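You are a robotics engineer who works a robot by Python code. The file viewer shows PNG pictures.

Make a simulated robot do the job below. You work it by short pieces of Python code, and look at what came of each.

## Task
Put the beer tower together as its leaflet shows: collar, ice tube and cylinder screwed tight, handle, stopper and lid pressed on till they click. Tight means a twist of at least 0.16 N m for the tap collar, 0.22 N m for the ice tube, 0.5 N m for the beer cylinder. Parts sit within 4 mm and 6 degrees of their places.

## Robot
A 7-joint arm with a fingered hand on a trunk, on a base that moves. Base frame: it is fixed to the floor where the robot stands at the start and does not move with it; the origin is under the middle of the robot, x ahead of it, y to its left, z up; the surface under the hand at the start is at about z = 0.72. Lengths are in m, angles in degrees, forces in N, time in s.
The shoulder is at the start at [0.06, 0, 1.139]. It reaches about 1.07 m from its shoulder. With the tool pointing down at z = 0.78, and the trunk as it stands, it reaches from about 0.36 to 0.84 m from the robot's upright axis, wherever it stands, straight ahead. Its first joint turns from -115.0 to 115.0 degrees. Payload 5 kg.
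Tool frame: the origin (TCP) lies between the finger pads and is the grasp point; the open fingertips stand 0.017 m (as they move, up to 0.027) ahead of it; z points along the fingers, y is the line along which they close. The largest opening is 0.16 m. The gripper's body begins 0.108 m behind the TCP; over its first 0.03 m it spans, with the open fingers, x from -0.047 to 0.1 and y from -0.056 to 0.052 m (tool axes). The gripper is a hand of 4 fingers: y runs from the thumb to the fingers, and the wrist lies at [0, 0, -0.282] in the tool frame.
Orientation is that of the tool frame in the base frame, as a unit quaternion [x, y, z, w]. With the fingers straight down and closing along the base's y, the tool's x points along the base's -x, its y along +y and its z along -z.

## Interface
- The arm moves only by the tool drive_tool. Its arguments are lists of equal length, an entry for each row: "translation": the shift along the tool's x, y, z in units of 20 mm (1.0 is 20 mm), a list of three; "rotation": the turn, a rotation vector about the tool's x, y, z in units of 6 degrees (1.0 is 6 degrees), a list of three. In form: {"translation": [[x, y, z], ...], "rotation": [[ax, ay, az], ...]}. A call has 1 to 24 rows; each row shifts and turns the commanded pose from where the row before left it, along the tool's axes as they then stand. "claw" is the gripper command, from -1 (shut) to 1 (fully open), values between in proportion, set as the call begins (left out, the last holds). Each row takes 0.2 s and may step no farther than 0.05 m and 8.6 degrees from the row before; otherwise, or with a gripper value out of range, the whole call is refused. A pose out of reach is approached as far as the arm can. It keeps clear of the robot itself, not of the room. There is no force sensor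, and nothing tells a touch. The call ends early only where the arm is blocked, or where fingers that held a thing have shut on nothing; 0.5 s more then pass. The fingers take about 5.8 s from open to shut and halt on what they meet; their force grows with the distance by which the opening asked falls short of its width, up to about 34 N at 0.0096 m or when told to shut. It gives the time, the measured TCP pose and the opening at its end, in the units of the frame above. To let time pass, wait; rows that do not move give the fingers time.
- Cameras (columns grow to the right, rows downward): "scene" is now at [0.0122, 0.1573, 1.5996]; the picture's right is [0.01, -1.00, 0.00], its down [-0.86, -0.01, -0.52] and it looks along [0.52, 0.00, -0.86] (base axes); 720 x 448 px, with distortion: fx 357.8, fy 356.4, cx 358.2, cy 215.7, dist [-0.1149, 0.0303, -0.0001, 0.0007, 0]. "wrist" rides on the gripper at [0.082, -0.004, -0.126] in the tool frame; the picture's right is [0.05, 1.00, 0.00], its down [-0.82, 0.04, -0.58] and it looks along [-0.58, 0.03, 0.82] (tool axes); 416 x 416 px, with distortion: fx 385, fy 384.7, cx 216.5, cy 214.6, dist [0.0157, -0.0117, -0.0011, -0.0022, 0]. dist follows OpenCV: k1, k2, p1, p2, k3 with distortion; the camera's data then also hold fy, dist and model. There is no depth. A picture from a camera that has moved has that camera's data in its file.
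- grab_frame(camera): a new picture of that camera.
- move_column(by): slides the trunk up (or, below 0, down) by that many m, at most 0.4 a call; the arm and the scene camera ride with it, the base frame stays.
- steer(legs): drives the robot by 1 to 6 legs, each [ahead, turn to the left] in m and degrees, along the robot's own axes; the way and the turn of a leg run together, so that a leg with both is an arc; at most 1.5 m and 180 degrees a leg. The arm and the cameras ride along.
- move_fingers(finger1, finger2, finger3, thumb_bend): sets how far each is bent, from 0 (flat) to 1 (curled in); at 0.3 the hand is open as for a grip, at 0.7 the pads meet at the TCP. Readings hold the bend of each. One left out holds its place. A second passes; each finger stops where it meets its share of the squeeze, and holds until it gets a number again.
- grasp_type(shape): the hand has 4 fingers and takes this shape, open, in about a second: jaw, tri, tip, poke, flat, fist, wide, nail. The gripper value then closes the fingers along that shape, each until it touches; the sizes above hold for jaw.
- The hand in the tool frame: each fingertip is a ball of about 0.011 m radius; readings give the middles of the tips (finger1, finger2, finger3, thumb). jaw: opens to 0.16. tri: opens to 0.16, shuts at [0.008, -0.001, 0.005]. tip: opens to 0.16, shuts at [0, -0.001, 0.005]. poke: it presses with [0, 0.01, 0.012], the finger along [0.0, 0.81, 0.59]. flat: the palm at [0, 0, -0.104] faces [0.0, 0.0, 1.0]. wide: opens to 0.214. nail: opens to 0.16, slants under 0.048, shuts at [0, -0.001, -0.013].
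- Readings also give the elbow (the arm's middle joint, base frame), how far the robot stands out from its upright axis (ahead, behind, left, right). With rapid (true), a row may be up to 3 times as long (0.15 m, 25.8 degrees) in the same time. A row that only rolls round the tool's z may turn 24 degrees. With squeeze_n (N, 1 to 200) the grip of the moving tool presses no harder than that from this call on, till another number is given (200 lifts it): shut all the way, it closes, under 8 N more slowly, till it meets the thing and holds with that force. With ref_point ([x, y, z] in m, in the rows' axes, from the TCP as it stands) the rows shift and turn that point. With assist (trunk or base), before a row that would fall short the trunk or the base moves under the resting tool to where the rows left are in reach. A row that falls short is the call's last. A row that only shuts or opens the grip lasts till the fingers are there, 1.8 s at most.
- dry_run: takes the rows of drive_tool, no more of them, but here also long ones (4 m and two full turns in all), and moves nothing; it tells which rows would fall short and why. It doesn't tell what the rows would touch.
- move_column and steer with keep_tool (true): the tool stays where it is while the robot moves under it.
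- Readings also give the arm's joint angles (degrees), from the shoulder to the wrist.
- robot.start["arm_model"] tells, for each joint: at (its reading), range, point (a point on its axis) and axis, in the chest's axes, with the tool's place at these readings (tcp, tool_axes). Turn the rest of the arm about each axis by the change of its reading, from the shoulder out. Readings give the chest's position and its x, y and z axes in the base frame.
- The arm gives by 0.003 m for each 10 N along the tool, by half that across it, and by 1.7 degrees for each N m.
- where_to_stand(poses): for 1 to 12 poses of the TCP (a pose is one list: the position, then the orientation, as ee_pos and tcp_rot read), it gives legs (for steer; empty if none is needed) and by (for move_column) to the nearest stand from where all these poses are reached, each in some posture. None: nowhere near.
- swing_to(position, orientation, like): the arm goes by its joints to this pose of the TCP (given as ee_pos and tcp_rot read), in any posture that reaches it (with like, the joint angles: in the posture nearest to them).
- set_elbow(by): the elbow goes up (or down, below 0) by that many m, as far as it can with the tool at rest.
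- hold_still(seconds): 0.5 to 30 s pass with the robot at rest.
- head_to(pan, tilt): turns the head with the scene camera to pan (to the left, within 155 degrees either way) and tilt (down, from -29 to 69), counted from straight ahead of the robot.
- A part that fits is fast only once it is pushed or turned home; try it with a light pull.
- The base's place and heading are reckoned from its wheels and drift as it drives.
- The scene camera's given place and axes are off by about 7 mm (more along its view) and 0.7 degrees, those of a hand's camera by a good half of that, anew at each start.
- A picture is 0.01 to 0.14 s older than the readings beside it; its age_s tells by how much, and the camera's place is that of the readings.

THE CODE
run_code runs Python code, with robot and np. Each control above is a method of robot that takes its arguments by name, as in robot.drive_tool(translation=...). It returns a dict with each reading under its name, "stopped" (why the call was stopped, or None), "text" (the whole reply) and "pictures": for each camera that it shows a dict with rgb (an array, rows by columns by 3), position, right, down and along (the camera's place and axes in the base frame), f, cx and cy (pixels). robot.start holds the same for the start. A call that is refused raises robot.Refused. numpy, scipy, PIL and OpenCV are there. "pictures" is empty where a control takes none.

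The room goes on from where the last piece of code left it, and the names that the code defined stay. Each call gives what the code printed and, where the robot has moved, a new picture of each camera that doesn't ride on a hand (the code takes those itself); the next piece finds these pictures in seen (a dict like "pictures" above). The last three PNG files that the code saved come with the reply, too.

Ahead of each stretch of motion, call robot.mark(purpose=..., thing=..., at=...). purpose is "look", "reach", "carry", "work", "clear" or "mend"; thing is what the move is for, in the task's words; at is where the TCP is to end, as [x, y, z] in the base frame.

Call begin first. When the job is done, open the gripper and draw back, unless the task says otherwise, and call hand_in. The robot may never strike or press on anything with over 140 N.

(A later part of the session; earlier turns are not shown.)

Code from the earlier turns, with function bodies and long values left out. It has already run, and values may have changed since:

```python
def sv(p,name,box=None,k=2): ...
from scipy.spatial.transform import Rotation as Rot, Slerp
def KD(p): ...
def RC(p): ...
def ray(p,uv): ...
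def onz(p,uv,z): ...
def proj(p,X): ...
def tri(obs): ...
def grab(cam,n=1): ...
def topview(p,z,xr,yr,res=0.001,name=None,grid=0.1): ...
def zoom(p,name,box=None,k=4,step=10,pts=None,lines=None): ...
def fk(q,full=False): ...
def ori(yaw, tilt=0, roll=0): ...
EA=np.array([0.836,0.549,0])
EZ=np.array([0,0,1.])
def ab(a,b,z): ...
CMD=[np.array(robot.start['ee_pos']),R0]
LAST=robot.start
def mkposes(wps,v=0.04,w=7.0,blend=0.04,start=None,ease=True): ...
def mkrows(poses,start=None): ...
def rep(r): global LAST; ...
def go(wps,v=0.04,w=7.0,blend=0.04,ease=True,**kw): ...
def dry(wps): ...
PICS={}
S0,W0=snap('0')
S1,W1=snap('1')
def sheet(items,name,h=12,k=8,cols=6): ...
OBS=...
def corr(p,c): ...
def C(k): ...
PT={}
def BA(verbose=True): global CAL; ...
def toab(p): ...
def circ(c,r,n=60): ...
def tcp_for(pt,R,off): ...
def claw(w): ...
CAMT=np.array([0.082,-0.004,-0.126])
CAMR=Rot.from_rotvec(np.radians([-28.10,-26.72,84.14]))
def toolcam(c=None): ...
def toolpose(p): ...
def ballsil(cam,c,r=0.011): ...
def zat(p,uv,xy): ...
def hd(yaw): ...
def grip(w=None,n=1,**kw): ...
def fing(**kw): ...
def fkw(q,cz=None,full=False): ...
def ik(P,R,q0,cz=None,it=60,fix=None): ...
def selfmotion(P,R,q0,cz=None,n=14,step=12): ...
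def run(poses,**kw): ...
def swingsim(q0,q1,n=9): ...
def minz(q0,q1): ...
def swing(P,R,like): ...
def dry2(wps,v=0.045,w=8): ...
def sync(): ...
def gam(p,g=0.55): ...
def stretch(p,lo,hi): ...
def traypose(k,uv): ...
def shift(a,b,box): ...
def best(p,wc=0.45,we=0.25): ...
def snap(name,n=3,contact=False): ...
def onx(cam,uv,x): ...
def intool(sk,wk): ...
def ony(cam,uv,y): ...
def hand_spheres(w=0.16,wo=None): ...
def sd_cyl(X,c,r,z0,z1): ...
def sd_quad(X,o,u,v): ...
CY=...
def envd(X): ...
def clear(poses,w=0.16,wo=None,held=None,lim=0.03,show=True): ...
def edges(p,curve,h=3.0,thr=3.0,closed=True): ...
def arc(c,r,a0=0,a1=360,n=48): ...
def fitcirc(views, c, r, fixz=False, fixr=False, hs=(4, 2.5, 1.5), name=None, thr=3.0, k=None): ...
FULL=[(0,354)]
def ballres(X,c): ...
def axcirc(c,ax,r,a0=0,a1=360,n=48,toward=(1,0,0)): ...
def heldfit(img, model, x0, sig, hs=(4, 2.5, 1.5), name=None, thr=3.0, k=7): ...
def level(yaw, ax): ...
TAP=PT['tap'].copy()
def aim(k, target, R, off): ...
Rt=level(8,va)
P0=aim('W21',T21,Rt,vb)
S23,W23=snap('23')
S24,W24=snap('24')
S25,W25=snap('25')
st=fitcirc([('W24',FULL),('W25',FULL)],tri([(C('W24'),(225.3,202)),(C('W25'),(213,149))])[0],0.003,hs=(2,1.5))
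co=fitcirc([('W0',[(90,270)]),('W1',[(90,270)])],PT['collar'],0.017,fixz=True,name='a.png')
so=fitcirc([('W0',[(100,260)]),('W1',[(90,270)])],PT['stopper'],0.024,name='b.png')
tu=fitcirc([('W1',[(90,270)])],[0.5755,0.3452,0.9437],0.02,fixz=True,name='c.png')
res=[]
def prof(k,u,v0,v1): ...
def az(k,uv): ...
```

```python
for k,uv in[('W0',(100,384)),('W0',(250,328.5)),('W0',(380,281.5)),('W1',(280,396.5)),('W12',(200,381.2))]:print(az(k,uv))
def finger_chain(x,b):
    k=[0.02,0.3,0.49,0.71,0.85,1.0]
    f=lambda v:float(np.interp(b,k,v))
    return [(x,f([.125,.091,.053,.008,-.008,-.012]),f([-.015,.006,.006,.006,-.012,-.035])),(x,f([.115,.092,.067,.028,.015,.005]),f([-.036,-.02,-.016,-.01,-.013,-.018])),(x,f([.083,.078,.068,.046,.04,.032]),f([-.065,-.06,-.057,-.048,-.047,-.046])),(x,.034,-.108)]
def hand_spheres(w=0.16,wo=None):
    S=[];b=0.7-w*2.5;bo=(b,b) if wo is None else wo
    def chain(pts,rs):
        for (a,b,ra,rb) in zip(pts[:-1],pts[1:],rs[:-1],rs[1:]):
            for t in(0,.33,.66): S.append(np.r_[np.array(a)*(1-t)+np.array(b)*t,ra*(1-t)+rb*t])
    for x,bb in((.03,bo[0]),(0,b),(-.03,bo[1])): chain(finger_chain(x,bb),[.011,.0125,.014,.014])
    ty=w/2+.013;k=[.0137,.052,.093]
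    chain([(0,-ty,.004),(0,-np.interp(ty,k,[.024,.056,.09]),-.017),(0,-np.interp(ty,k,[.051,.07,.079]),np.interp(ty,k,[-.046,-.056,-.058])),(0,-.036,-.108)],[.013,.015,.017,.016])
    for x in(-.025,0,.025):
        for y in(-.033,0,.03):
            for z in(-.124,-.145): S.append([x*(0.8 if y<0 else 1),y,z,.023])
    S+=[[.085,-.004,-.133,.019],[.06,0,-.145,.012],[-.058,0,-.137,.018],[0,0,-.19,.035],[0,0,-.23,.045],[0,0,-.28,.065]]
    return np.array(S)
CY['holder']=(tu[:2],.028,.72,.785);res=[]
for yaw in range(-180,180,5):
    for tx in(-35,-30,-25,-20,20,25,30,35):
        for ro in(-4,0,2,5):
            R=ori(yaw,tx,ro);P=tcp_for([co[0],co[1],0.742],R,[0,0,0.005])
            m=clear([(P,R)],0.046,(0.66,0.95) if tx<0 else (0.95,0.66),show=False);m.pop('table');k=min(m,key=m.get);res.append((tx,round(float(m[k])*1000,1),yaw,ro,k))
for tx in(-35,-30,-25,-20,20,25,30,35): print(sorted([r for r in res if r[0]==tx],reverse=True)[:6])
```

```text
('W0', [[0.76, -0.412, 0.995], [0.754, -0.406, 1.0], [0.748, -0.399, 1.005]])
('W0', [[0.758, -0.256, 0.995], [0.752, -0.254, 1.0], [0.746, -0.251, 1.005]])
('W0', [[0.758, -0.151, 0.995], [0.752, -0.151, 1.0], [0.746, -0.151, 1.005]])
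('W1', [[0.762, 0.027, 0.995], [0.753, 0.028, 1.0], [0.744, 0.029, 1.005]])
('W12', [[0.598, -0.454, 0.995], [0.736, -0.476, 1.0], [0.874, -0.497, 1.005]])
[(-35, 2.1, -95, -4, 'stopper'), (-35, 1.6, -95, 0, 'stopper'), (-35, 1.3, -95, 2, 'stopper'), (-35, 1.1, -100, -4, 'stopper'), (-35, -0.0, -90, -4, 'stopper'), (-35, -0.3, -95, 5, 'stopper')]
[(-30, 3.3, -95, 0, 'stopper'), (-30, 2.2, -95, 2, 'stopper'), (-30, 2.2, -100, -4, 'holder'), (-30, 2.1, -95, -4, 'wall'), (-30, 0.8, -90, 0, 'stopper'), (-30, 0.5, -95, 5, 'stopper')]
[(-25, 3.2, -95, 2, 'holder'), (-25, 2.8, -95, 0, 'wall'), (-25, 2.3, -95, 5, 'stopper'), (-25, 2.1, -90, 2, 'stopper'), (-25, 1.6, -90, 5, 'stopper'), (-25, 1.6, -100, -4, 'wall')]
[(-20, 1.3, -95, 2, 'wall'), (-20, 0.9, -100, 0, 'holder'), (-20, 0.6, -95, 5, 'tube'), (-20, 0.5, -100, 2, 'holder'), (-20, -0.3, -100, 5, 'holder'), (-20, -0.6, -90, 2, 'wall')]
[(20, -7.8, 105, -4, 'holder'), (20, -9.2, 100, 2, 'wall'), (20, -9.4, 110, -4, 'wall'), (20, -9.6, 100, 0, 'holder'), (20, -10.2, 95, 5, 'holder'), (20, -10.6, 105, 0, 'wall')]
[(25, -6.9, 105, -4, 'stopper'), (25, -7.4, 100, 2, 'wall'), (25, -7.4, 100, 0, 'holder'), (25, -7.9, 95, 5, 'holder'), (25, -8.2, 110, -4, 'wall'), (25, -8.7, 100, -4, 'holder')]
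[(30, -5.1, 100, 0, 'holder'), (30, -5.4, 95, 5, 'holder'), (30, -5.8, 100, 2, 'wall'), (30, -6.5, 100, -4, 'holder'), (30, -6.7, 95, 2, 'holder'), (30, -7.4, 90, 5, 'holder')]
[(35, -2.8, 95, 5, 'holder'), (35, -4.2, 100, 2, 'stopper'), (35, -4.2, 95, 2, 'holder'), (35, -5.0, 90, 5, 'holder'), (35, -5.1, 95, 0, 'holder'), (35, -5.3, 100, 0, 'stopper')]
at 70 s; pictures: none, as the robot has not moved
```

```python
def hand_spheres(w=0.16,wo=None):
    S=[]
    if np.ndim(w): B=list(w)
    else: b=0.7-w*2.5;bo=(b,b) if wo is None else wo;B=[bo[0],b,bo[1],b]
    def chain(pts,rs):
        for (a,b,ra,rb) in zip(pts[:-1],pts[1:],rs[:-1],rs[1:]):
            for t in(0,.33,.66): S.append(np.r_[np.array(a)*(1-t)+np.array(b)*t,ra*(1-t)+rb*t])
    for x,bb in zip((.03,0,-.03),B): chain(finger_chain(x,bb),[.011,.0125,.014,.014])
    ty=(0.7-B[3])*0.2+.013;k=[.0137,.052,.093]
    chain([(0,-ty,.004),(0,-np.interp(ty,k,[.024,.056,.09]),-.017),(0,-np.interp(ty,k,[.051,.07,.079]),np.interp(ty,k,[-.046,-.056,-.058])),(0,-.036,-.108)],[.013,.015,.017,.016])
    for x in(-.025,0,.025):
        for y in(-.033,0,.03):
            for z in(-.124,-.145): S.append([x*(0.8 if y<0 else 1),y,z,.023])
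    S+=[[.085,-.004,-.133,.019],[.06,0,-.145,.012],[-.058,0,-.137,.018],[0,0,-.19,.035],[0,0,-.23,.045],[0,0,-.28,.065]]
    return np.array(S)
ho=fitcirc([('W1',[(-80,80)])],[tu[0],tu[1],0.728],0.028,fixz=True);print(zat(C('W1'),(203,203),tu),zat(C('S0'),(289.5,189),tu))
res=[]
for yaw in list(range(-125,-70,5))+list(range(-40,11,10))+list(range(70,131,10))+list(range(-180,-139,10)):
    for tx in(-30,-25,-20,-15,15,25):
        for ro in(-3,2,6):
          for yo in(-0.02,-0.01,0,0.01,0.018):
            R=ori(yaw,tx,ro);P=tcp_for([co[0],co[1],0.742],R,[0,yo,0.005]);b2=0.7-(yo+0.023)*5;bt=0.7-(0.023-yo)*5
            m=clear([(P,R)],[0.7 if tx<0 else .95,b2,.95 if tx<0 else .7,bt],show=False);m.pop('table');m['stopper']+=0.004;k=min(m,key=m.get);res.append((round(float(m[k])*1000,1),yaw,tx,ro,yo,{k:round(float(m[k])*1000) for k in('wall','tube','holder','stopper')}))
for r in sorted(res,key=lambda r:-r[0])[:16]:print(r)
for tx in(-20,-15):print(sorted([r for r in res if r[2]==tx],key=lambda r:-r[0])[:3])
```

```text
circle [0.5728 0.3442 0.728  0.0286] n [23] med 0.08
[0.577  0.3442 0.7774] [0.5768 0.345  0.7809]
(6.2, -90, -20, -3, 0.01, {'wall': 6, 'tube': 7, 'holder': 7, 'stopper': 8})
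(5.7, -90, -25, -3, 0.01, {'wall': 9, 'tube': 12, 'holder': 7, 'stopper': 6})
(5.4, -90, -25, 2, 0, {'wall': 5, 'tube': 10, 'holder': 6, 'stopper': 6})
(4.6, -95, -30, -3, 0, {'wall': 6, 'tube': 10, 'holder': 5, 'stopper': 8})
(4.6, -85, -20, -3, 0.01, {'wall': 5, 'tube': 5, 'holder': 10, 'stopper': 6})
(4.4, -90, -30, 2, 0, {'wall': 8, 'tube': 12, 'holder': 6, 'stopper': 4})
(4.3, -90, -30, 6, -0.01, {'wall': 4, 'tube': 11, 'holder': 5, 'stopper': 4})
(4.2, -95, -20, -3, 0.01, {'wall': 7, 'tube': 10, 'holder': 4, 'stopper': 7})
(4.2, -85, -25, -3, 0.01, {'wall': 6, 'tube': 11, 'holder': 10, 'stopper': 4})
(4.1, -90, -30, 6, 0, {'wall': 12, 'tube': 11, 'holder': 5, 'stopper': 4})
(3.9, -95, -15, -3, 0.01, {'wall': 4, 'tube': 10, 'holder': 4, 'stopper': 10})
(3.7, -95, -25, -3, 0.01, {'wall': 11, 'tube': 10, 'holder': 4, 'stopper': 4})
(3.5, -85, -25, -3, 0.018, {'wall': 7, 'tube': 5, 'holder': 8, 'stopper': 3})
(3.5, -85, -25, 2, 0, {'wall': 4, 'tube': 9, 'holder': 9, 'stopper': 3})
(3.5, 80, 25, 2, 0.018, {'wall': 4, 'tube': 8, 'holder': 3, 'stopper': 12})
(3.4, -90, -30, -3, 0, {'wall': 3, 'tube': 13, 'holder': 7, 'stopper': 6})
[(6.2, -90, -20, -3, 0.01, {'wall': 6, 'tube': 7, 'holder': 7, 'stopper': 8}), (4.6, -85, -20, -3, 0.01, {'wall': 5, 'tube': 5, 'holder': 10, 'stopper': 6}), (4.2, -95, -20, -3, 0.01, {'wall': 7, 'tube': 10, 'holder': 4, 'stopper': 7})]
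[(3.9, -95, -15, -3, 0.01, {'wall': 4, 'tube': 10, 'holder': 4, 'stopper': 10}), (3.4, -90, -15, -3, 0.01, {'wall': 3, 'tube': 6, 'holder': 7, 'stopper': 10}), (2.1, -95, -15, -3, 0.018, {'wall': 11, 'tube': 2, 'holder': 4, 'stopper': 6})]
at 70 s; pictures: none, as the robot has not moved
```

```python
Rc=ori(-90,-22,0);Bc=[0.66,0.56,0.95,0.605];Pc=tcp_for([co[0],co[1],0.742],Rc,[0,0.005,0.005]);zc=Rc.apply([0,0,1])
for dv in(-zc,EZ,(-zc+EZ)/2,-zc-0.2*EA,-zc+0.15*EA*-1+0.3*EZ): clear([(Pc+dv*s,Rc) for s in np.linspace(0.12,0,13)],Bc,lim=0.02)
robot.mark(purpose='reach',thing='tap collar',at=Pc.round(4).tolist())
fing(finger1=Bc[0],finger2=Bc[1],finger3=Bc[2],thumb_bend=Bc[3])
dv=-zc-0.15*EA+0.3*EZ;dv/=np.linalg.norm(dv)
wps=[([0.60,0.09,1.045],ori(-35,-8)),([0.605,0.20,0.97],ori(-80,-20)),(Pc+dv*0.13,Rc),(Pc+dv*0.06,Rc)]
clear(mkposes(wps,0.03,7,0.03),Bc)
if dry2(wps):
    go(wps,0.03,7,0.03,squeeze_n=12);print(LAST['fingertips'])
    S26,W26=snap('26'); zoom(W26,'a.png',None,2.5,50,lines=[proj(C('W26'),arc(x[:3],x[3])) for x in(co,so)]);zoom(S26,'b.png',(250,60,400,230),6,20)
```

```text
clear: {'wall': (3, 12, [30, 51, -50]), 'table': (8, 12, [0, -32, 4]), 'tube': (7, 12, [85, -4, -133]), 'holder': (6, 12, [0, -32, 4]), 'stopper': (3, 12, [0, -39, -17])}
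clear: {'wall': (3, 0, [30, 51, -50]), 'table': (8, 12, [0, -32, 4]), 'tube': (7, 8, [85, -4, -133]), 'holder': (6, 8, [0, -32, 4]), 'stopper': (3, 12, [0, -39, -17])}
clear: {'wall': (3, 12, [30, 51, -50]), 'table': (8, 12, [0, -32, 4]), 'tube': (7, 12, [85, -4, -133]), 'holder': (6, 12, [0, -32, 4]), 'stopper': (3, 12, [0, -39, -17])}
clear: {'wall': (3, 12, [30, 51, -50]), 'table': (8, 12, [0, -32, 4]), 'tube': (7, 12, [85, -4, -133]), 'holder': (6, 12, [0, -32, 4]), 'stopper': (3, 12, [0, -39, -17])}
clear: {'wall': (3, 12, [30, 51, -50]), 'table': (8, 12, [0, -32, 4]), 'tube': (7, 12, [85, -4, -133]), 'holder': (6, 12, [0, -32, 4]), 'stopper': (3, 12, [0, -39, -17])}
t 71.6 pos [0.6081, -0.0537, 1.0441] err mm [ 0.1  0.3 -0.9] deg [-0.1  -0.24  0.15] w 0.0532 bend [0.61, 0.56, 0.65, 0.6] q [36.0, 27.5, 39.8, 96.1, -40.3, 74.6, -109.5] chest z 1.1393  
  tips [[0.0295, 0.0276, 0.0088], [0.0009, 0.0374, 0.0075], [-0.0299, 0.023, 0.0034], [0.0, -0.0332, 0.0037]]
clear: {'wall': (19, 20, [30, 51, -50]), 'tube': (15, 20, [85, -4, -133]), 'holder': (27, 20, [0, -32, 4])}
16 rows: every row is in reach
fingertips at the last pose, as now bent (base frame): [[0.648, 0.31, 0.807], [0.658, 0.282, 0.797], [0.643, 0.253, 0.788], [0.587, 0.281, 0.799]]
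t 76.3 pos [0.619, 0.277, 0.8047] err mm [-1.  -1.8  2.1] deg [-0.16 -0.17  0.05] w 0.0448 bend [0.66, 0.56, 0.94, 0.6] q [1.4, 53.2, 25.3, 93.8, -6.6, 35.4, 2.3] chest z 1.139  
[[0.0299, 0.0179, 0.0069], [0.0009, 0.0374, 0.0075], [-0.0299, -0.025, -0.0384], [0.0, -0.0332, 0.0037]]
at 76 s; pictures: scene, a.png, b.png
```

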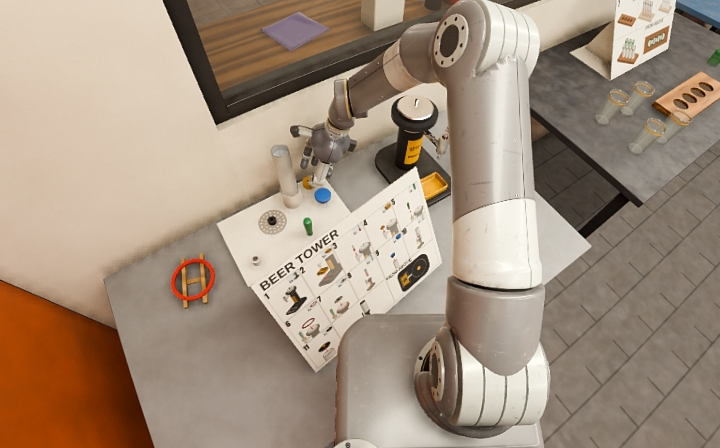

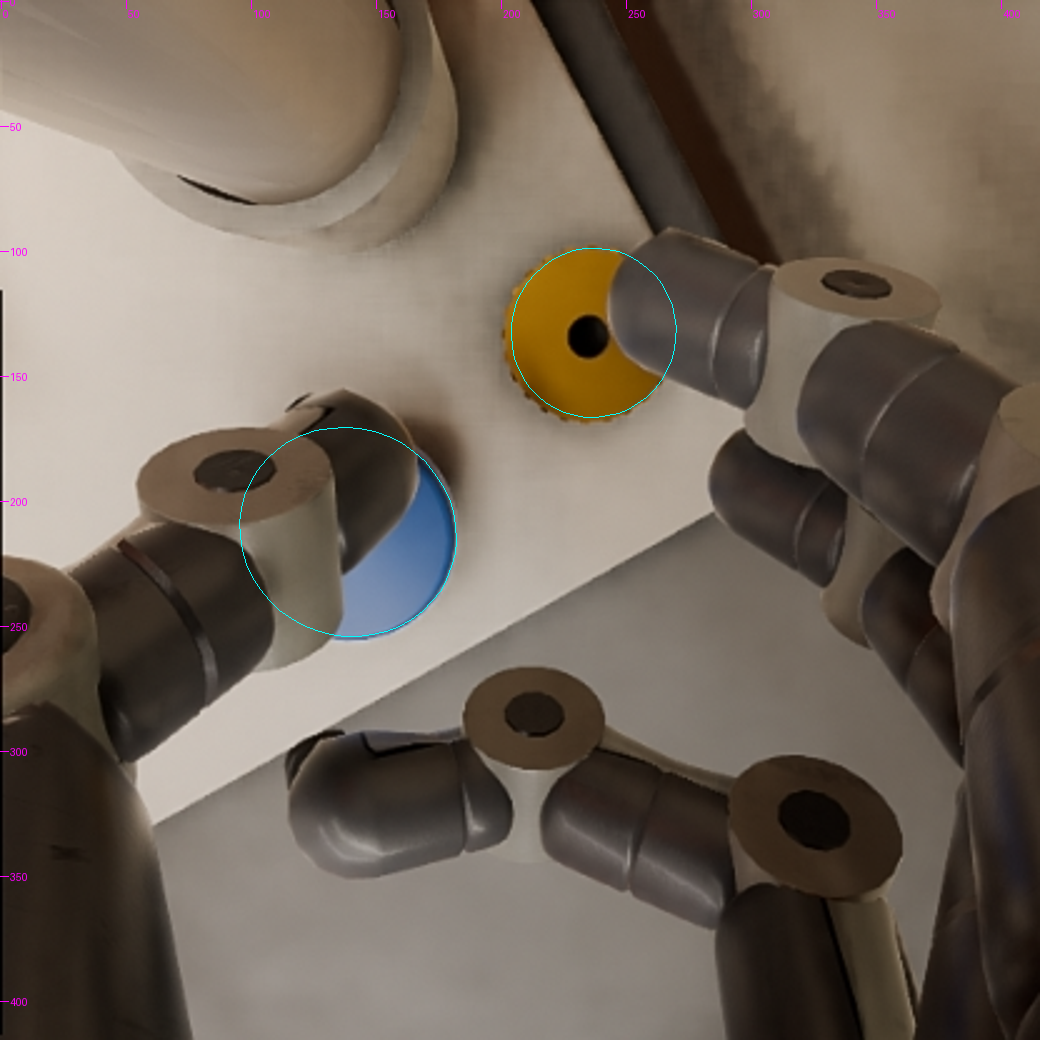

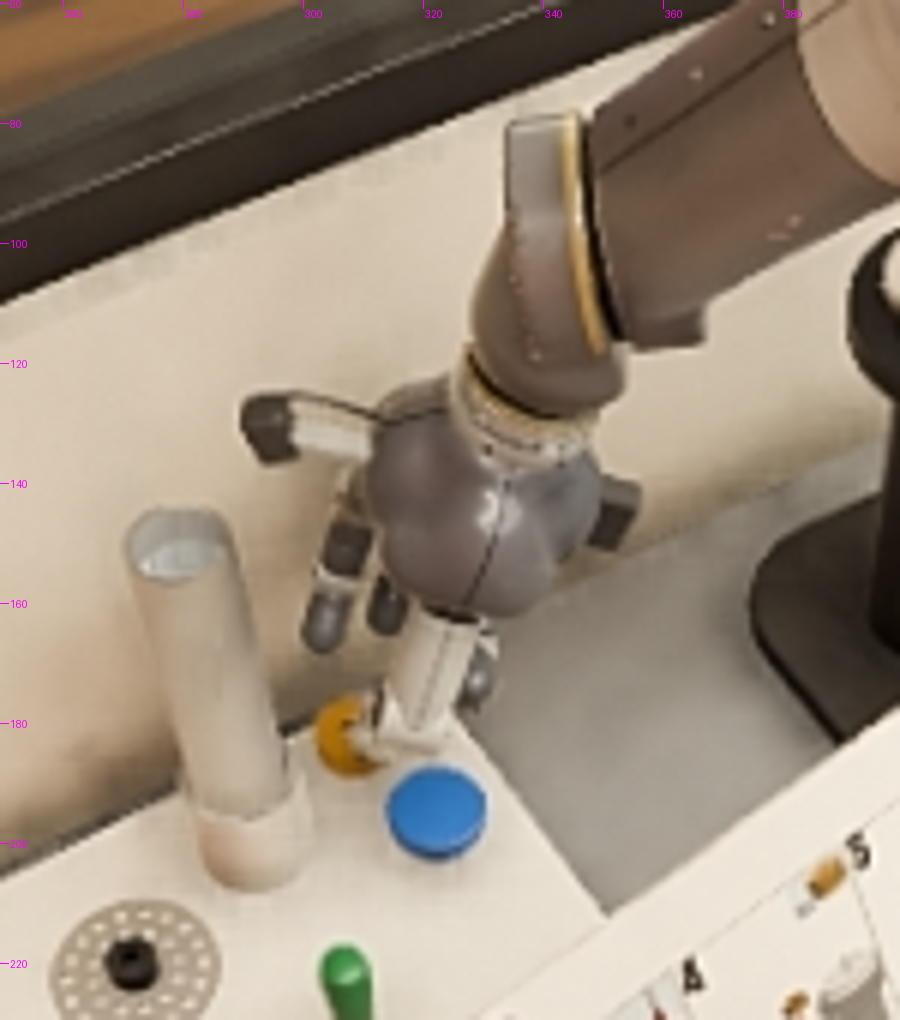

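```python
h=fitcirc([('W26',[(0,354)])],onz(C('W26'),(234.6,134.3),0.745),0.0045,fixz=True,hs=(2,1.5));OBS['collar']['W26']=tuple(proj(C('W26'),h[:3]))
BA(False);print(PT['collar'],PT['tap'],PT['stud'])
so=fitcirc([('W0',[(100,260)]),('W1',[(90,270)]),('W26',[(-150,-40)])],so[:3],0.0235);CY['stopper']=(so[:2],so[3],.72,so[2])
c26=onz(C('W26'),OBS['collar']['W26'],PT['collar'][2]);print(c26)
def finger_chain(x,b):
    k=[0.02,0.3,0.49,0.71,0.82,0.95]
    f=lambda v:float(np.interp(b,k,v))
    return [(x,f([.125,.091,.053,.008,-.012,-.025]),f([-.015,.006,.006,.006,-.012,-.039])),(x,f([.115,.092,.067,.028,.013,0.0]),f([-.036,-.02,-.016,-.01,-.017,-.032])),(x,f([.083,.078,.068,.046,.044,.04]),f([-.065,-.06,-.057,-.048,-.048,-.048])),(x,.034,-.108)]
Bc=[0.66,0.565,0.95,0.6]
for yaw,tx,ro in[(-90,-22,3),(-92,-24,3),(-92,-26,2),(-92,-20,4),(-94,-24,3)]:
    R=ori(yaw,tx,ro);clear([(tcp_for([c26[0],c26[1],0.7425],R,[0,0.003,0.0057]),R)],Bc,lim=0.02)
```

```text
circle [0.6296 0.301  0.745  0.0044] n [59] med 0.09
cost 39.69633260553474 W [ 0.5296  0.3065 -4.4881] [-0.3777 -0.1065 -0.2163] sd [0.3701 0.2696 0.5941] [0.0698 0.0645 0.056 ] 
S [1.6176 2.6922 1.2448] [-0.626   0.3911 -0.0564]
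[0.6299 0.3011 0.7457] [ 0.6137 -0.0541  0.9554] [0.7136 0.0088 0.9872]
circle [0.579  0.2561 0.7504 0.0239] n [22, 30, 18] med 0.18
[0.6297 0.3011 0.7457]
clear: {'wall': (5, 0, [30, 51, -50]), 'table': (7, 0, [0, -33, 4]), 'tube': (1, 0, [85, -4, -133]), 'holder': (6, 0, [0, -33, 4]), 'stopper': (3, 0, [0, -40, -17])}
clear: {'wall': (7, 0, [30, 51, -50]), 'table': (7, 0, [0, -33, 4]), 'tube': (4, 0, [85, -4, -133]), 'holder': (5, 0, [0, -33, 4]), 'stopper': (3, 0, [0, -40, -17])}
clear: {'wall': (8, 0, [30, 51, -50]), 'table': (8, 0, [0, -33, 4]), 'tube': (9, 0, [85, -4, -133]), 'holder': (5, 0, [0, -33, 4]), 'stopper': (3, 0, [0, -40, -17])}
clear: {'wall': (6, 0, [30, 51, -50]), 'table': (7, 0, [0, -33, 4]), 'tube': (-2, 0, [85, -4, -133]), 'holder': (5, 0, [0, -33, 4]), 'stopper': (4, 0, [0, -40, -17])}
clear: {'wall': (8, 0, [30, 51, -50]), 'table': (7, 0, [0, -33, 4]), 'tube': (4, 0, [85, -4, -133]), 'holder': (4, 0, [0, -33, 4]), 'stopper': (5, 0, [0, -40, -17])}
at 76 s; pictures: none, as the robot has not moved
```

```python
Rc=ori(-93,-26,2.5);Pc=aim('W26',[c26[0],c26[1],0.7412],Rc,[0,0.003,0.0057]);Pc0=tcp_for([c26[0],c26[1],0.7412],Rc,[0,0.003,0.0057]);print(Pc,Pc0);Pc=(Pc+Pc0)/2
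wps=[(Pc+[0,-0.006,0.025],Rc),(Pc,Rc)]
clear(mkposes(wps,0.012,3,0.01),Bc,lim=0.02)
go(wps,0.012,3,0.01)
S27,W27=snap('27'); zoom(W27,'a.png',None,2.5,50,lines=[proj(C('W27'),arc(c26,r)) for r in(.0044,.0185)]);zoom(S27,'b.png',(250,80,400,230),6,20)
P,R=toolpose(W27);h=fitcirc([('W27',FULL)],c26,0.0044,fixz=True,hs=(4,2,1.5));print(R.inv().apply([h[0],h[1],0.7412]-P))
```

```text
[0.6266 0.2999 0.7457] [0.6263 0.2988 0.7462]
clear: {'wall': (8, 6, [30, 51, -50]), 'table': (6, 6, [0, -33, 4]), 'tube': (8, 6, [85, -4, -133]), 'holder': (4, 6, [0, -33, 4]), 'stopper': (3, 6, [0, -40, -17])}
t 78.0 pos [0.6264, 0.2991, 0.7502] err mm [-0.1 -0.3  4.2] deg [-0.1  -0.    0.16] w 0.0441 bend [0.66, 0.56, 0.95, 0.6] q [2.1, 60.2, 27.0, 93.6, -2.1, 23.4, 4.3] chest z 1.1391  
circle [0.6298 0.3007 0.7457 0.0043] n [59] med 0.25
[-0.0018  0.0033  0.0094]
at 78 s; pictures: scene, a.png, b.png
```

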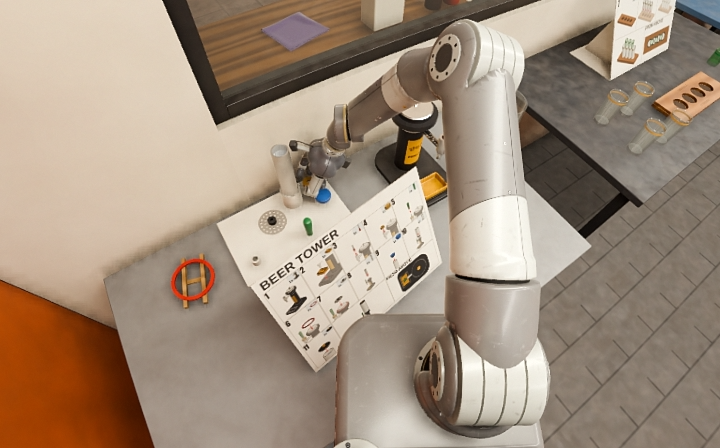

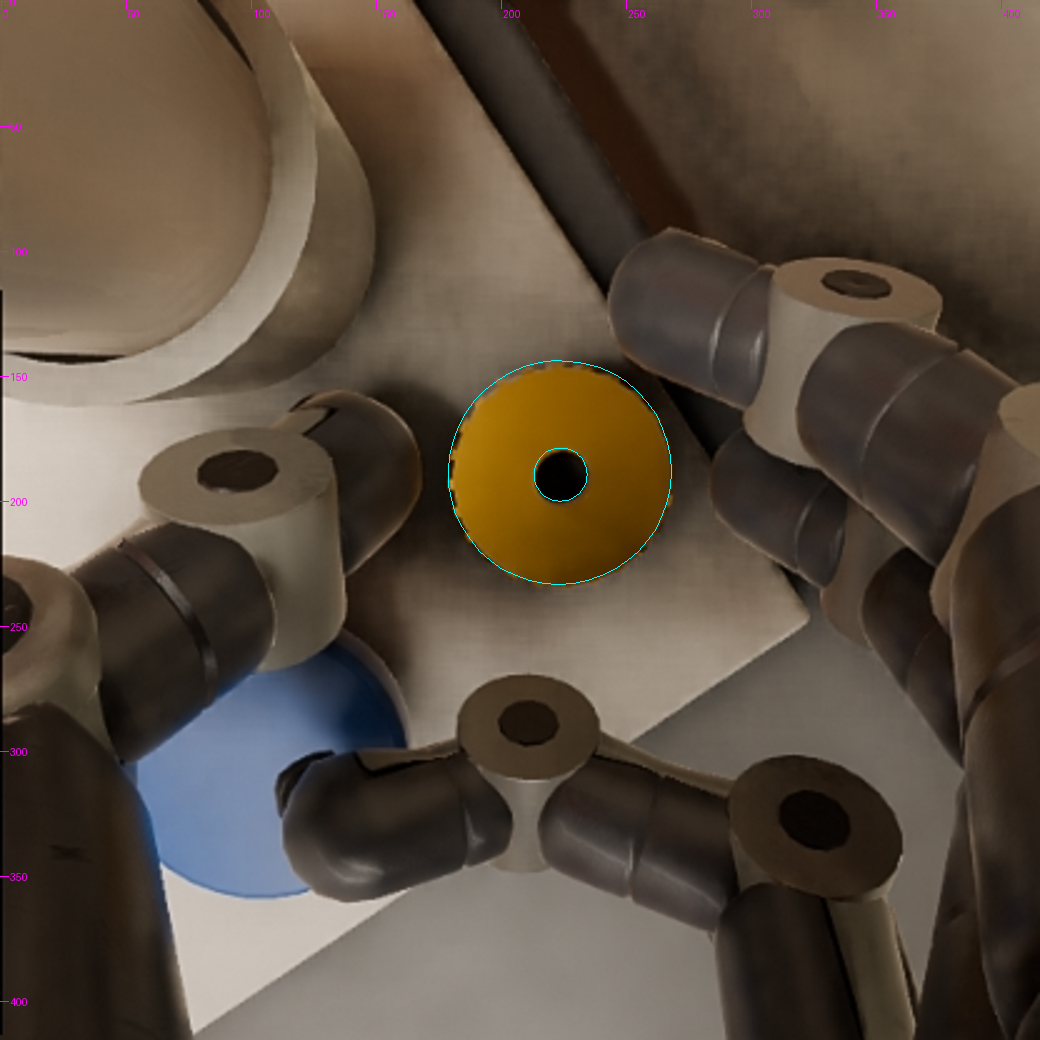

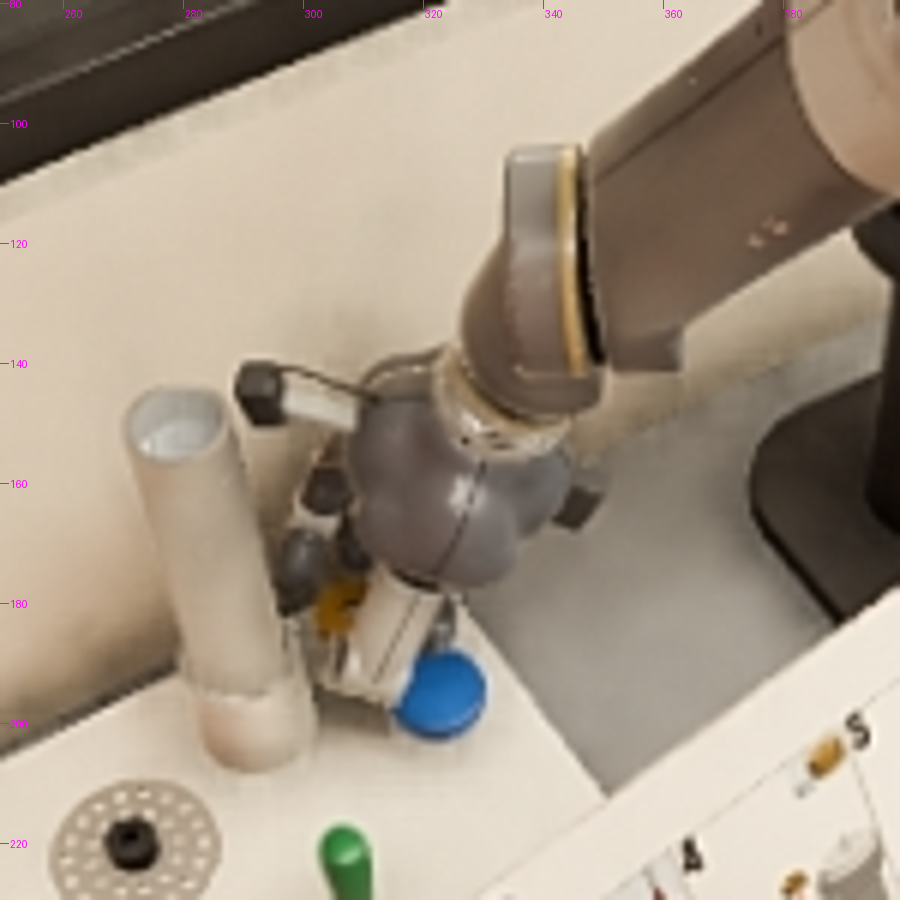

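```python
print(toolpose(W27['raw'])[0],CMD[0],LAST['fingertips'])
s27=fitcirc([('W27',[(120,260)])],so[:3],so[3],fixz=True,fixr=True,name='a.png');print(so,shift(S26,S27,(318,188,334,206)),shift(S26,S27,(262,138,288,185)))
P,R=toolpose(W27);tc=toolcam();j=onx(tc,(95,188),0.0135);print(j,onx(tc,(55,190),0.0135),onx(tc,(135,186),0.0135))
t=np.linspace(0,2*np.pi,72);E=np.c_[np.full(72,-0.0135),j[1]+0.0137*np.cos(t),j[2]+0.0137*np.sin(t)]
print({k:round(float(v.min()),4) for k,v in envd(P+R.apply(E)).items() if v.min()<0.03});E2=E*[-1,1,1];print({k:round(float(v.min()),4) for k,v in envd(P+R.apply(E2)).items() if v.min()<0.03})
print(shift(W26,W27,(60,175,130,205)),shift(W26,W27,(315,105,370,125)))
zoom(gam(W27),'b.png',(0,130,200,380),4,20,lines=[proj(tc,E),proj(tc,E2),proj(C('W27'),arc(so[:3],so[3]))])
```

```text
[0.6258 0.2981 0.7504] [0.6265 0.2994 0.746 ] [[0.0299, 0.0179, 0.0069], [0.0009, 0.0374, 0.0075], [-0.0297, -0.0253, -0.0422], [-0.0004, -0.0324, 0.0034]]
circle [0.5788 0.2546 0.7504 0.0239] n [10] med 0.06
[0.579  0.2561 0.7504 0.0239] (array([-0.01, -0.01], dtype=float32), 0.967) (array([0.24, 0.37], dtype=float32), 0.864)
[ 0.0135 -0.0414 -0.0185] [ 0.0135 -0.0539 -0.0209] [ 0.0135 -0.0284 -0.016 ]
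{'table': 0.025, 'holder': 0.0299, 'stopper': 0.0064}
{'tube': 0.0115, 'holder': 0.0058}
(array([ 0.74, -0.07], dtype=float32), 0.952) (array([-0.34,  0.27], dtype=float32), 0.711)
at 78 s; pictures: a.png, b.png
```

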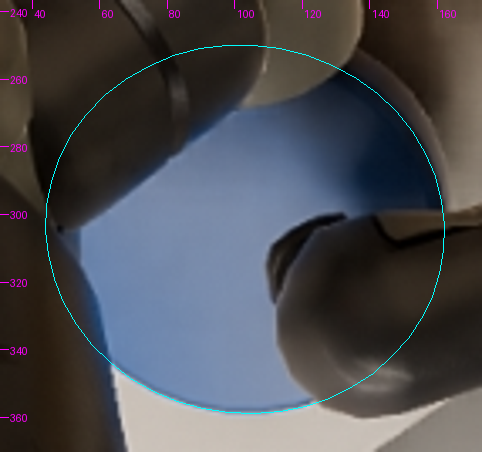

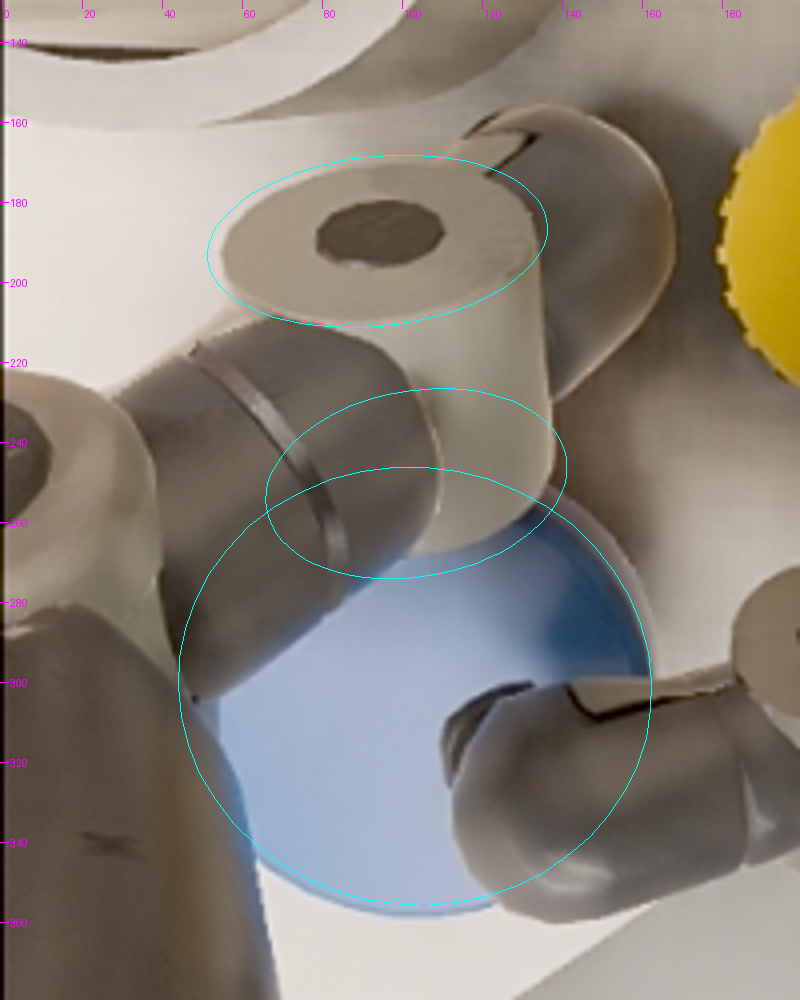

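```python
fing(finger2=0.582,thumb_bend=0.613)
S28,W28=snap('28'); zoom(W28,'a.png',None,2.5,50,lines=[proj(C('W28'),arc(c26,r)) for r in(.0044,.0185)])
P,R=toolpose(W28);h=fitcirc([('W28',FULL)],c26,0.0044,fixz=True,hs=(4,2,1.5));print(toolpose(W28['raw'])[0],R.inv().apply([h[0],h[1],0.7412]-P))
```

```text
t 79.3 pos [0.6263, 0.2996, 0.7484] err mm [-0.2  0.2  2.4] deg [-0.1  -0.    0.16] w 0.0436 bend [0.66, 0.58, 0.95, 0.6] q [2.0, 60.2, 27.0, 93.5, -2.1, 23.4, 4.4] chest z 1.139  
  tips [[0.0299, 0.0179, 0.0069], [0.0003, 0.0354, 0.007], [-0.0297, -0.0253, -0.0422], [0.0, -0.0314, 0.0046]]
circle [0.6293 0.3013 0.7457 0.0042] n [59] med 0.24
[0.6273 0.2998 0.7492] [-0.0011  0.0023  0.0067]
at 79 s; pictures: scene, a.png
```

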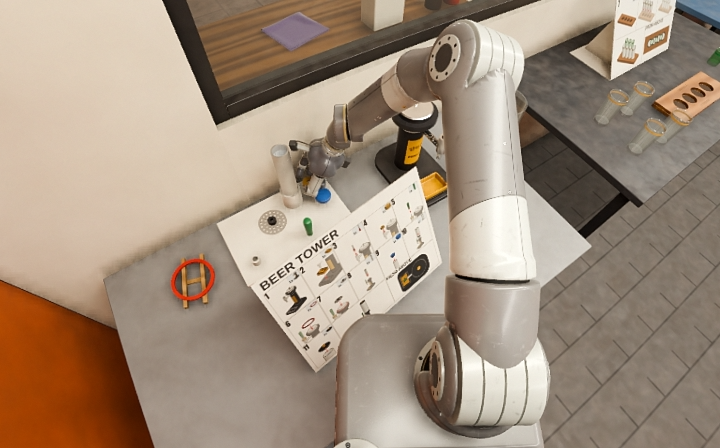

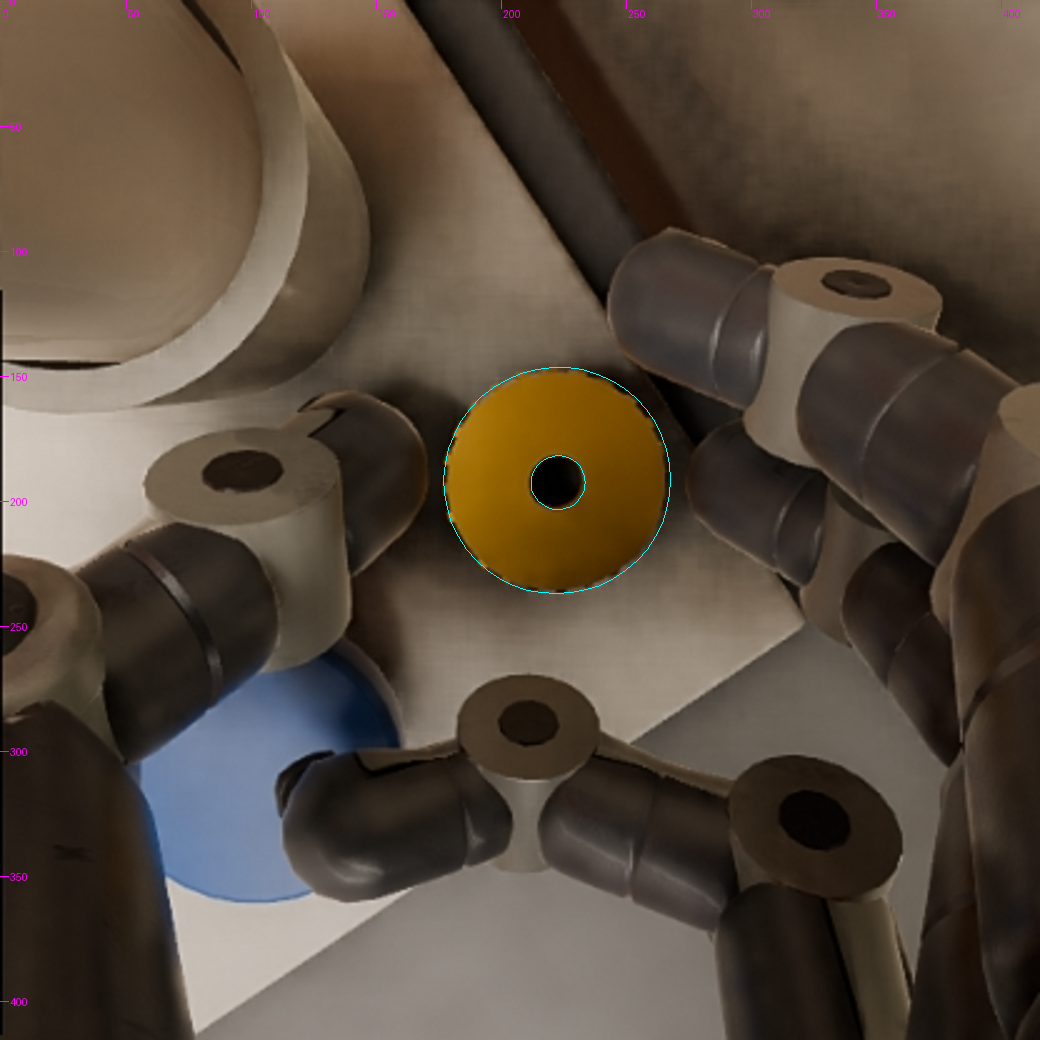

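```python
def best(p,wc=0.45,we=0.4):
    p=p.get('raw',p);P,R=toolpose(p);c=p['cmd'];ee=np.array(p['read']['ee_pos']);Pm=P*(1-we)+ee*we
    if np.linalg.norm(P-c[0])>0.006 or p.get('contact'): wc=0
    Pb=Pm+np.clip((c[0]-Pm)*wc,-0.0004,0.0004);Rb=Rot.from_rotvec(np.clip((c[1]*R.inv()).as_rotvec()*wc,-.0012,.0012))*R
    q=dict(p);q['position']=Pb+Rb.apply(CAMT);q['right'],q['down'],q['along']=(Rb*CAMR).as_matrix().T;q['raw']=p;return q
for k in list(PICS):
    if k[0]=='W': PICS[k]=best(PICS[k])
run([(Pc-[0,0.0003,0.0015],Rc)])
fing(finger2=0.62,thumb_bend=0.645)
S29,W29=snap('29'); zoom(W29,'a.png',(100,100,340,300),4,20,lines=[proj(C('W29'),arc(c26,r)) for r in(.0044,.0185)])
P,R=toolpose(W29);h=fitcirc([('W29',FULL)],c26,0.0044,fixz=True,hs=(4,2,1.5));print(P,R.inv().apply([h[0],h[1],0.7412]-P))
```

```text
t 80.0 pos [0.6252, 0.3001, 0.7492] err mm [-1.3  1.   4.7] deg [-0.09  0.31  0.23] w 0.0424 bend [0.66, 0.58, 0.95, 0.62] q [2.1, 60.3, 27.0, 93.4, -2.1, 23.9, 4.3] chest z 1.1384  
t 81.3 pos [0.6278, 0.3, 0.749] err mm [1.3 0.9 4.5] deg [-0.02 -0.21 -0.05] w 0.0377 bend [0.66, 0.6, 0.95, 0.63] q [2.0, 60.3, 27.0, 93.4, -2.0, 23.2, 4.4] chest z 1.1386  
  tips [[0.0299, 0.0179, 0.0069], [-0.0004, 0.0299, 0.0076], [-0.0297, -0.0253, -0.0422], [0.0007, -0.0237, 0.0036]]
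circle [0.6314 0.3003 0.7457 0.0042] n [59] med 0.28
[0.6272 0.2995 0.7487] [-0.0024  0.0038  0.0074]
at 81 s; pictures: scene, a.png
```

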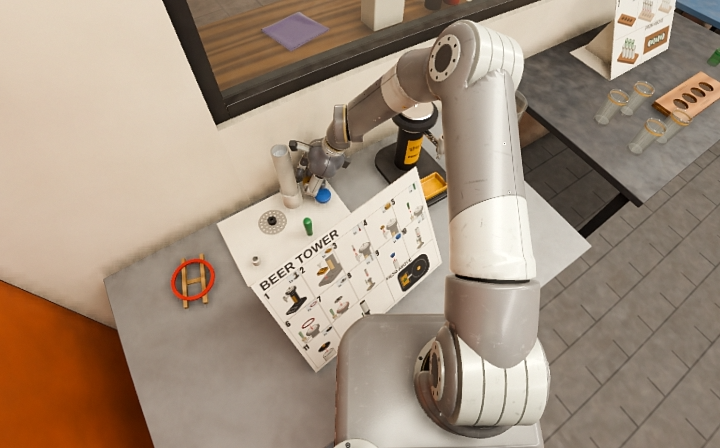

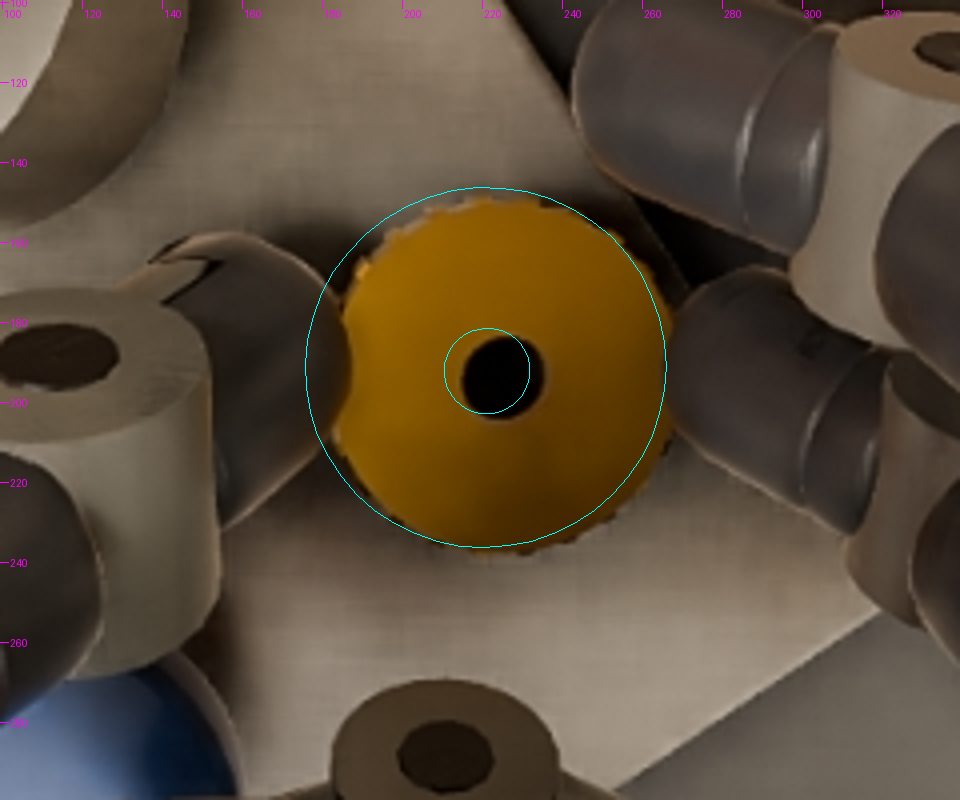

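```python
robot.mark(purpose='carry',thing='tap collar',at=[0.612,-0.056,0.965])
go([(Pc+[0,-0.004,0.025],Rc),(Pc+dv*0.06,Rc)],0.012,3,0.01);print(LAST['fingertips'])
S30,W30=snap('30'); zoom(gam(W30,.8),'a.png',(100,100,340,300),4,20);zoom(S30,'b.png',(250,80,400,230),6,20)
print(shift(S26,S30,(318,188,334,206)),shift(S26,S30,(262,138,288,185)),shift(S26,S30,(250,205,290,240)))
```

```text
t 83.2 pos [0.6217, 0.2784, 0.8029] err mm [ 1.  -0.1  1. ] deg [-0.02 -0.21 -0.05] w 0.0406 bend [0.66, 0.62, 0.95, 0.65] q [5.5, 53.0, 28.6, 98.3, -1.9, 26.7, 3.2] chest z 1.1386  
[[0.0299, 0.0179, 0.0069], [-0.0004, 0.0268, 0.0065], [-0.0297, -0.0253, -0.0422], [-0.0003, -0.0283, 0.0071]]
(array([-0.06, -0.02], dtype=float32), 0.997) (array([0.18, 0.22], dtype=float32), 0.914) (array([-0.01,  0.  ], dtype=float32), 0.997)
at 83 s; pictures: scene, a.png, b.png
```

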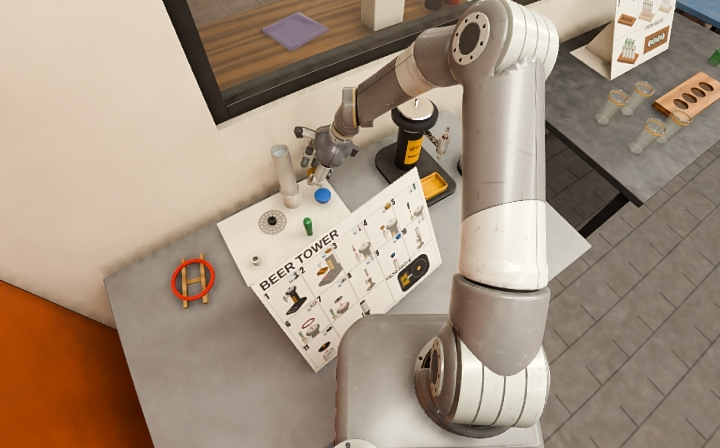

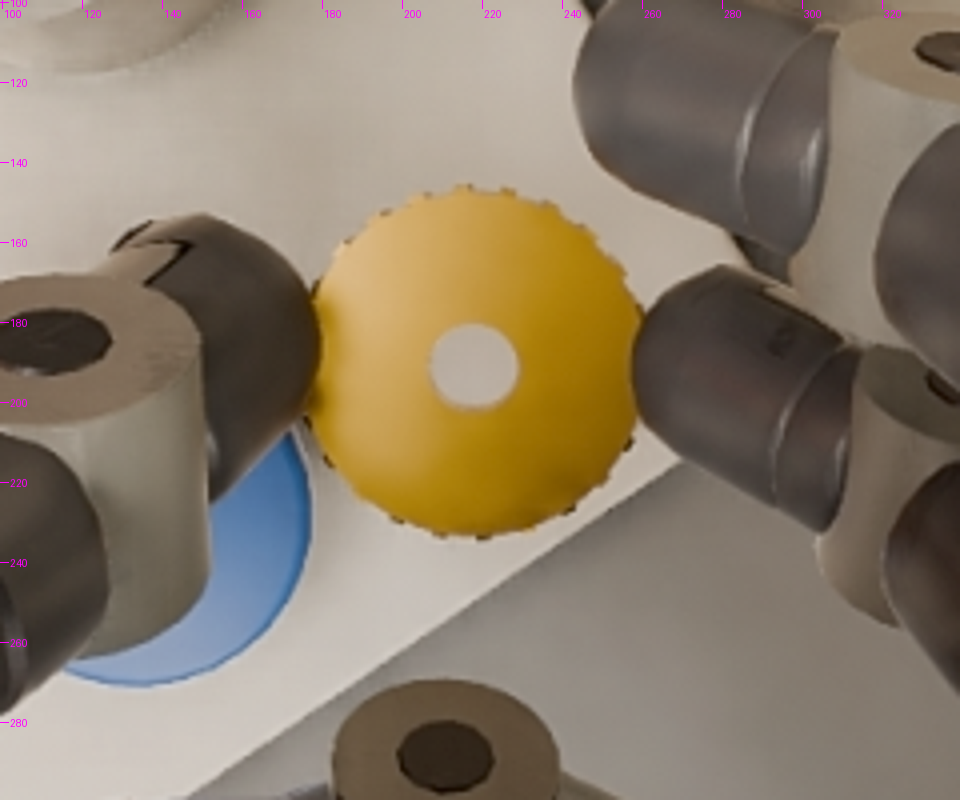

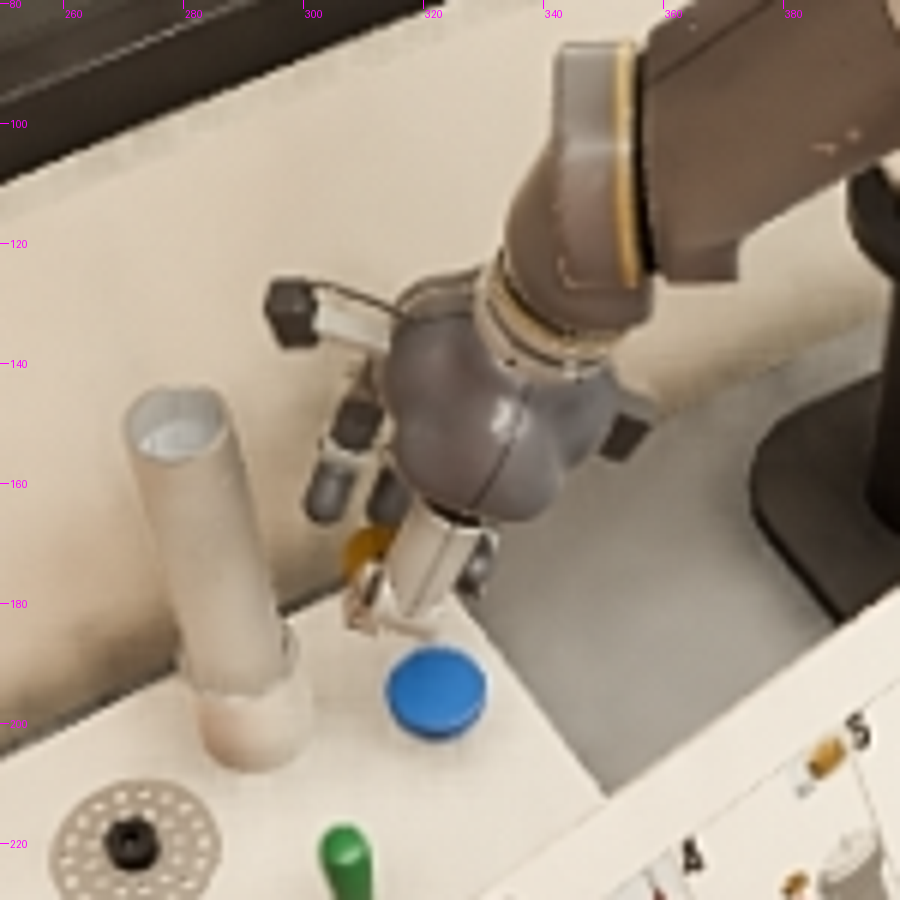

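```python
ca=Rc.inv().apply([0,0,-1]);print(ca)
CM=[(0,.0043,[(0,354)]),(0.0005,.0177,[(-60,60),(120,240)])]
c29,_=heldfit(W29,CM,[0,0.0038,0.004,ca[0]/ca[2],ca[1]/ca[2]],[.003,.003,.01,.001,.001])
c0,_=heldfit(W30,CM,[0,0.001,0.004,ca[0]/ca[2],ca[1]/ca[2]],[.003,.003,.01,.001,.001],name='b.png')
STEM=np.array([0.6142,-0.0544,0.9907]);Rt=ori(-93,-26,0.5)
Pt=tcp_for(STEM+[0,0,0.027],Rt,c0)
wps=[([0.615,0.235,0.92],Rc),([0.61,0.14,1.035],Rc),([0.611,0.0,1.055],Rt),(Pt+[0,0,0.025],Rt),(Pt,Rt)]
Bc=[0.66,0.62,0.95,0.63];clear(mkposes(wps,0.03,7,0.025),Bc,held=[np.r_[c0+0.005*ca,0.02]])
if dry2(wps):
    go(wps,0.03,7,0.025);print(LAST['fingertips'])
    S31,W31=snap('31'); zoom(gam(W31,.8),'a.png',(100,100,340,300),4,20,pts=[proj(C('W31'),STEM)])
```

```text
[-0.4384 -0.0392  0.8979]
held [ 0.0019  0.0039 -0.0006] lean [-26.0219  -2.4999] [(58, -0.18, 0.22), (36, 0.14, 0.25)]
held [0.0017 0.0009 0.0019] lean [-26.0219  -2.4992] [(70, 0.12, 0.21), (39, -0.08, 0.49)]
clear: {'wall': (27, 0, [30, 51, -50]), 'tube': (27, 0, [85, -4, -133]), 'stem': (2, 18, [0, 1, 6])}
12 rows: every row is in reach
fingertips at the last pose, as now bent (base frame): [[0.633, -0.028, 1.027], [0.64, -0.055, 1.013], [0.586, -0.1, 1.043], [0.586, -0.052, 1.013]]
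t 87.4 pos [0.6135, -0.056, 1.0191] err mm [0.3 0.8 0.4] deg [0.02 0.02 0.04] w 0.0407 bend [0.66, 0.62, 0.95, 0.65] q [43.6, 33.3, 34.4, 94.3, -11.5, 72.7, -34.6] chest z 1.1387  
[[0.0299, 0.0179, 0.0069], [-0.0004, 0.0268, 0.0065], [-0.0297, -0.0253, -0.0422], [-0.0003, -0.0283, 0.0071]]
at 87 s; pictures: scene, b.png, a.png
```

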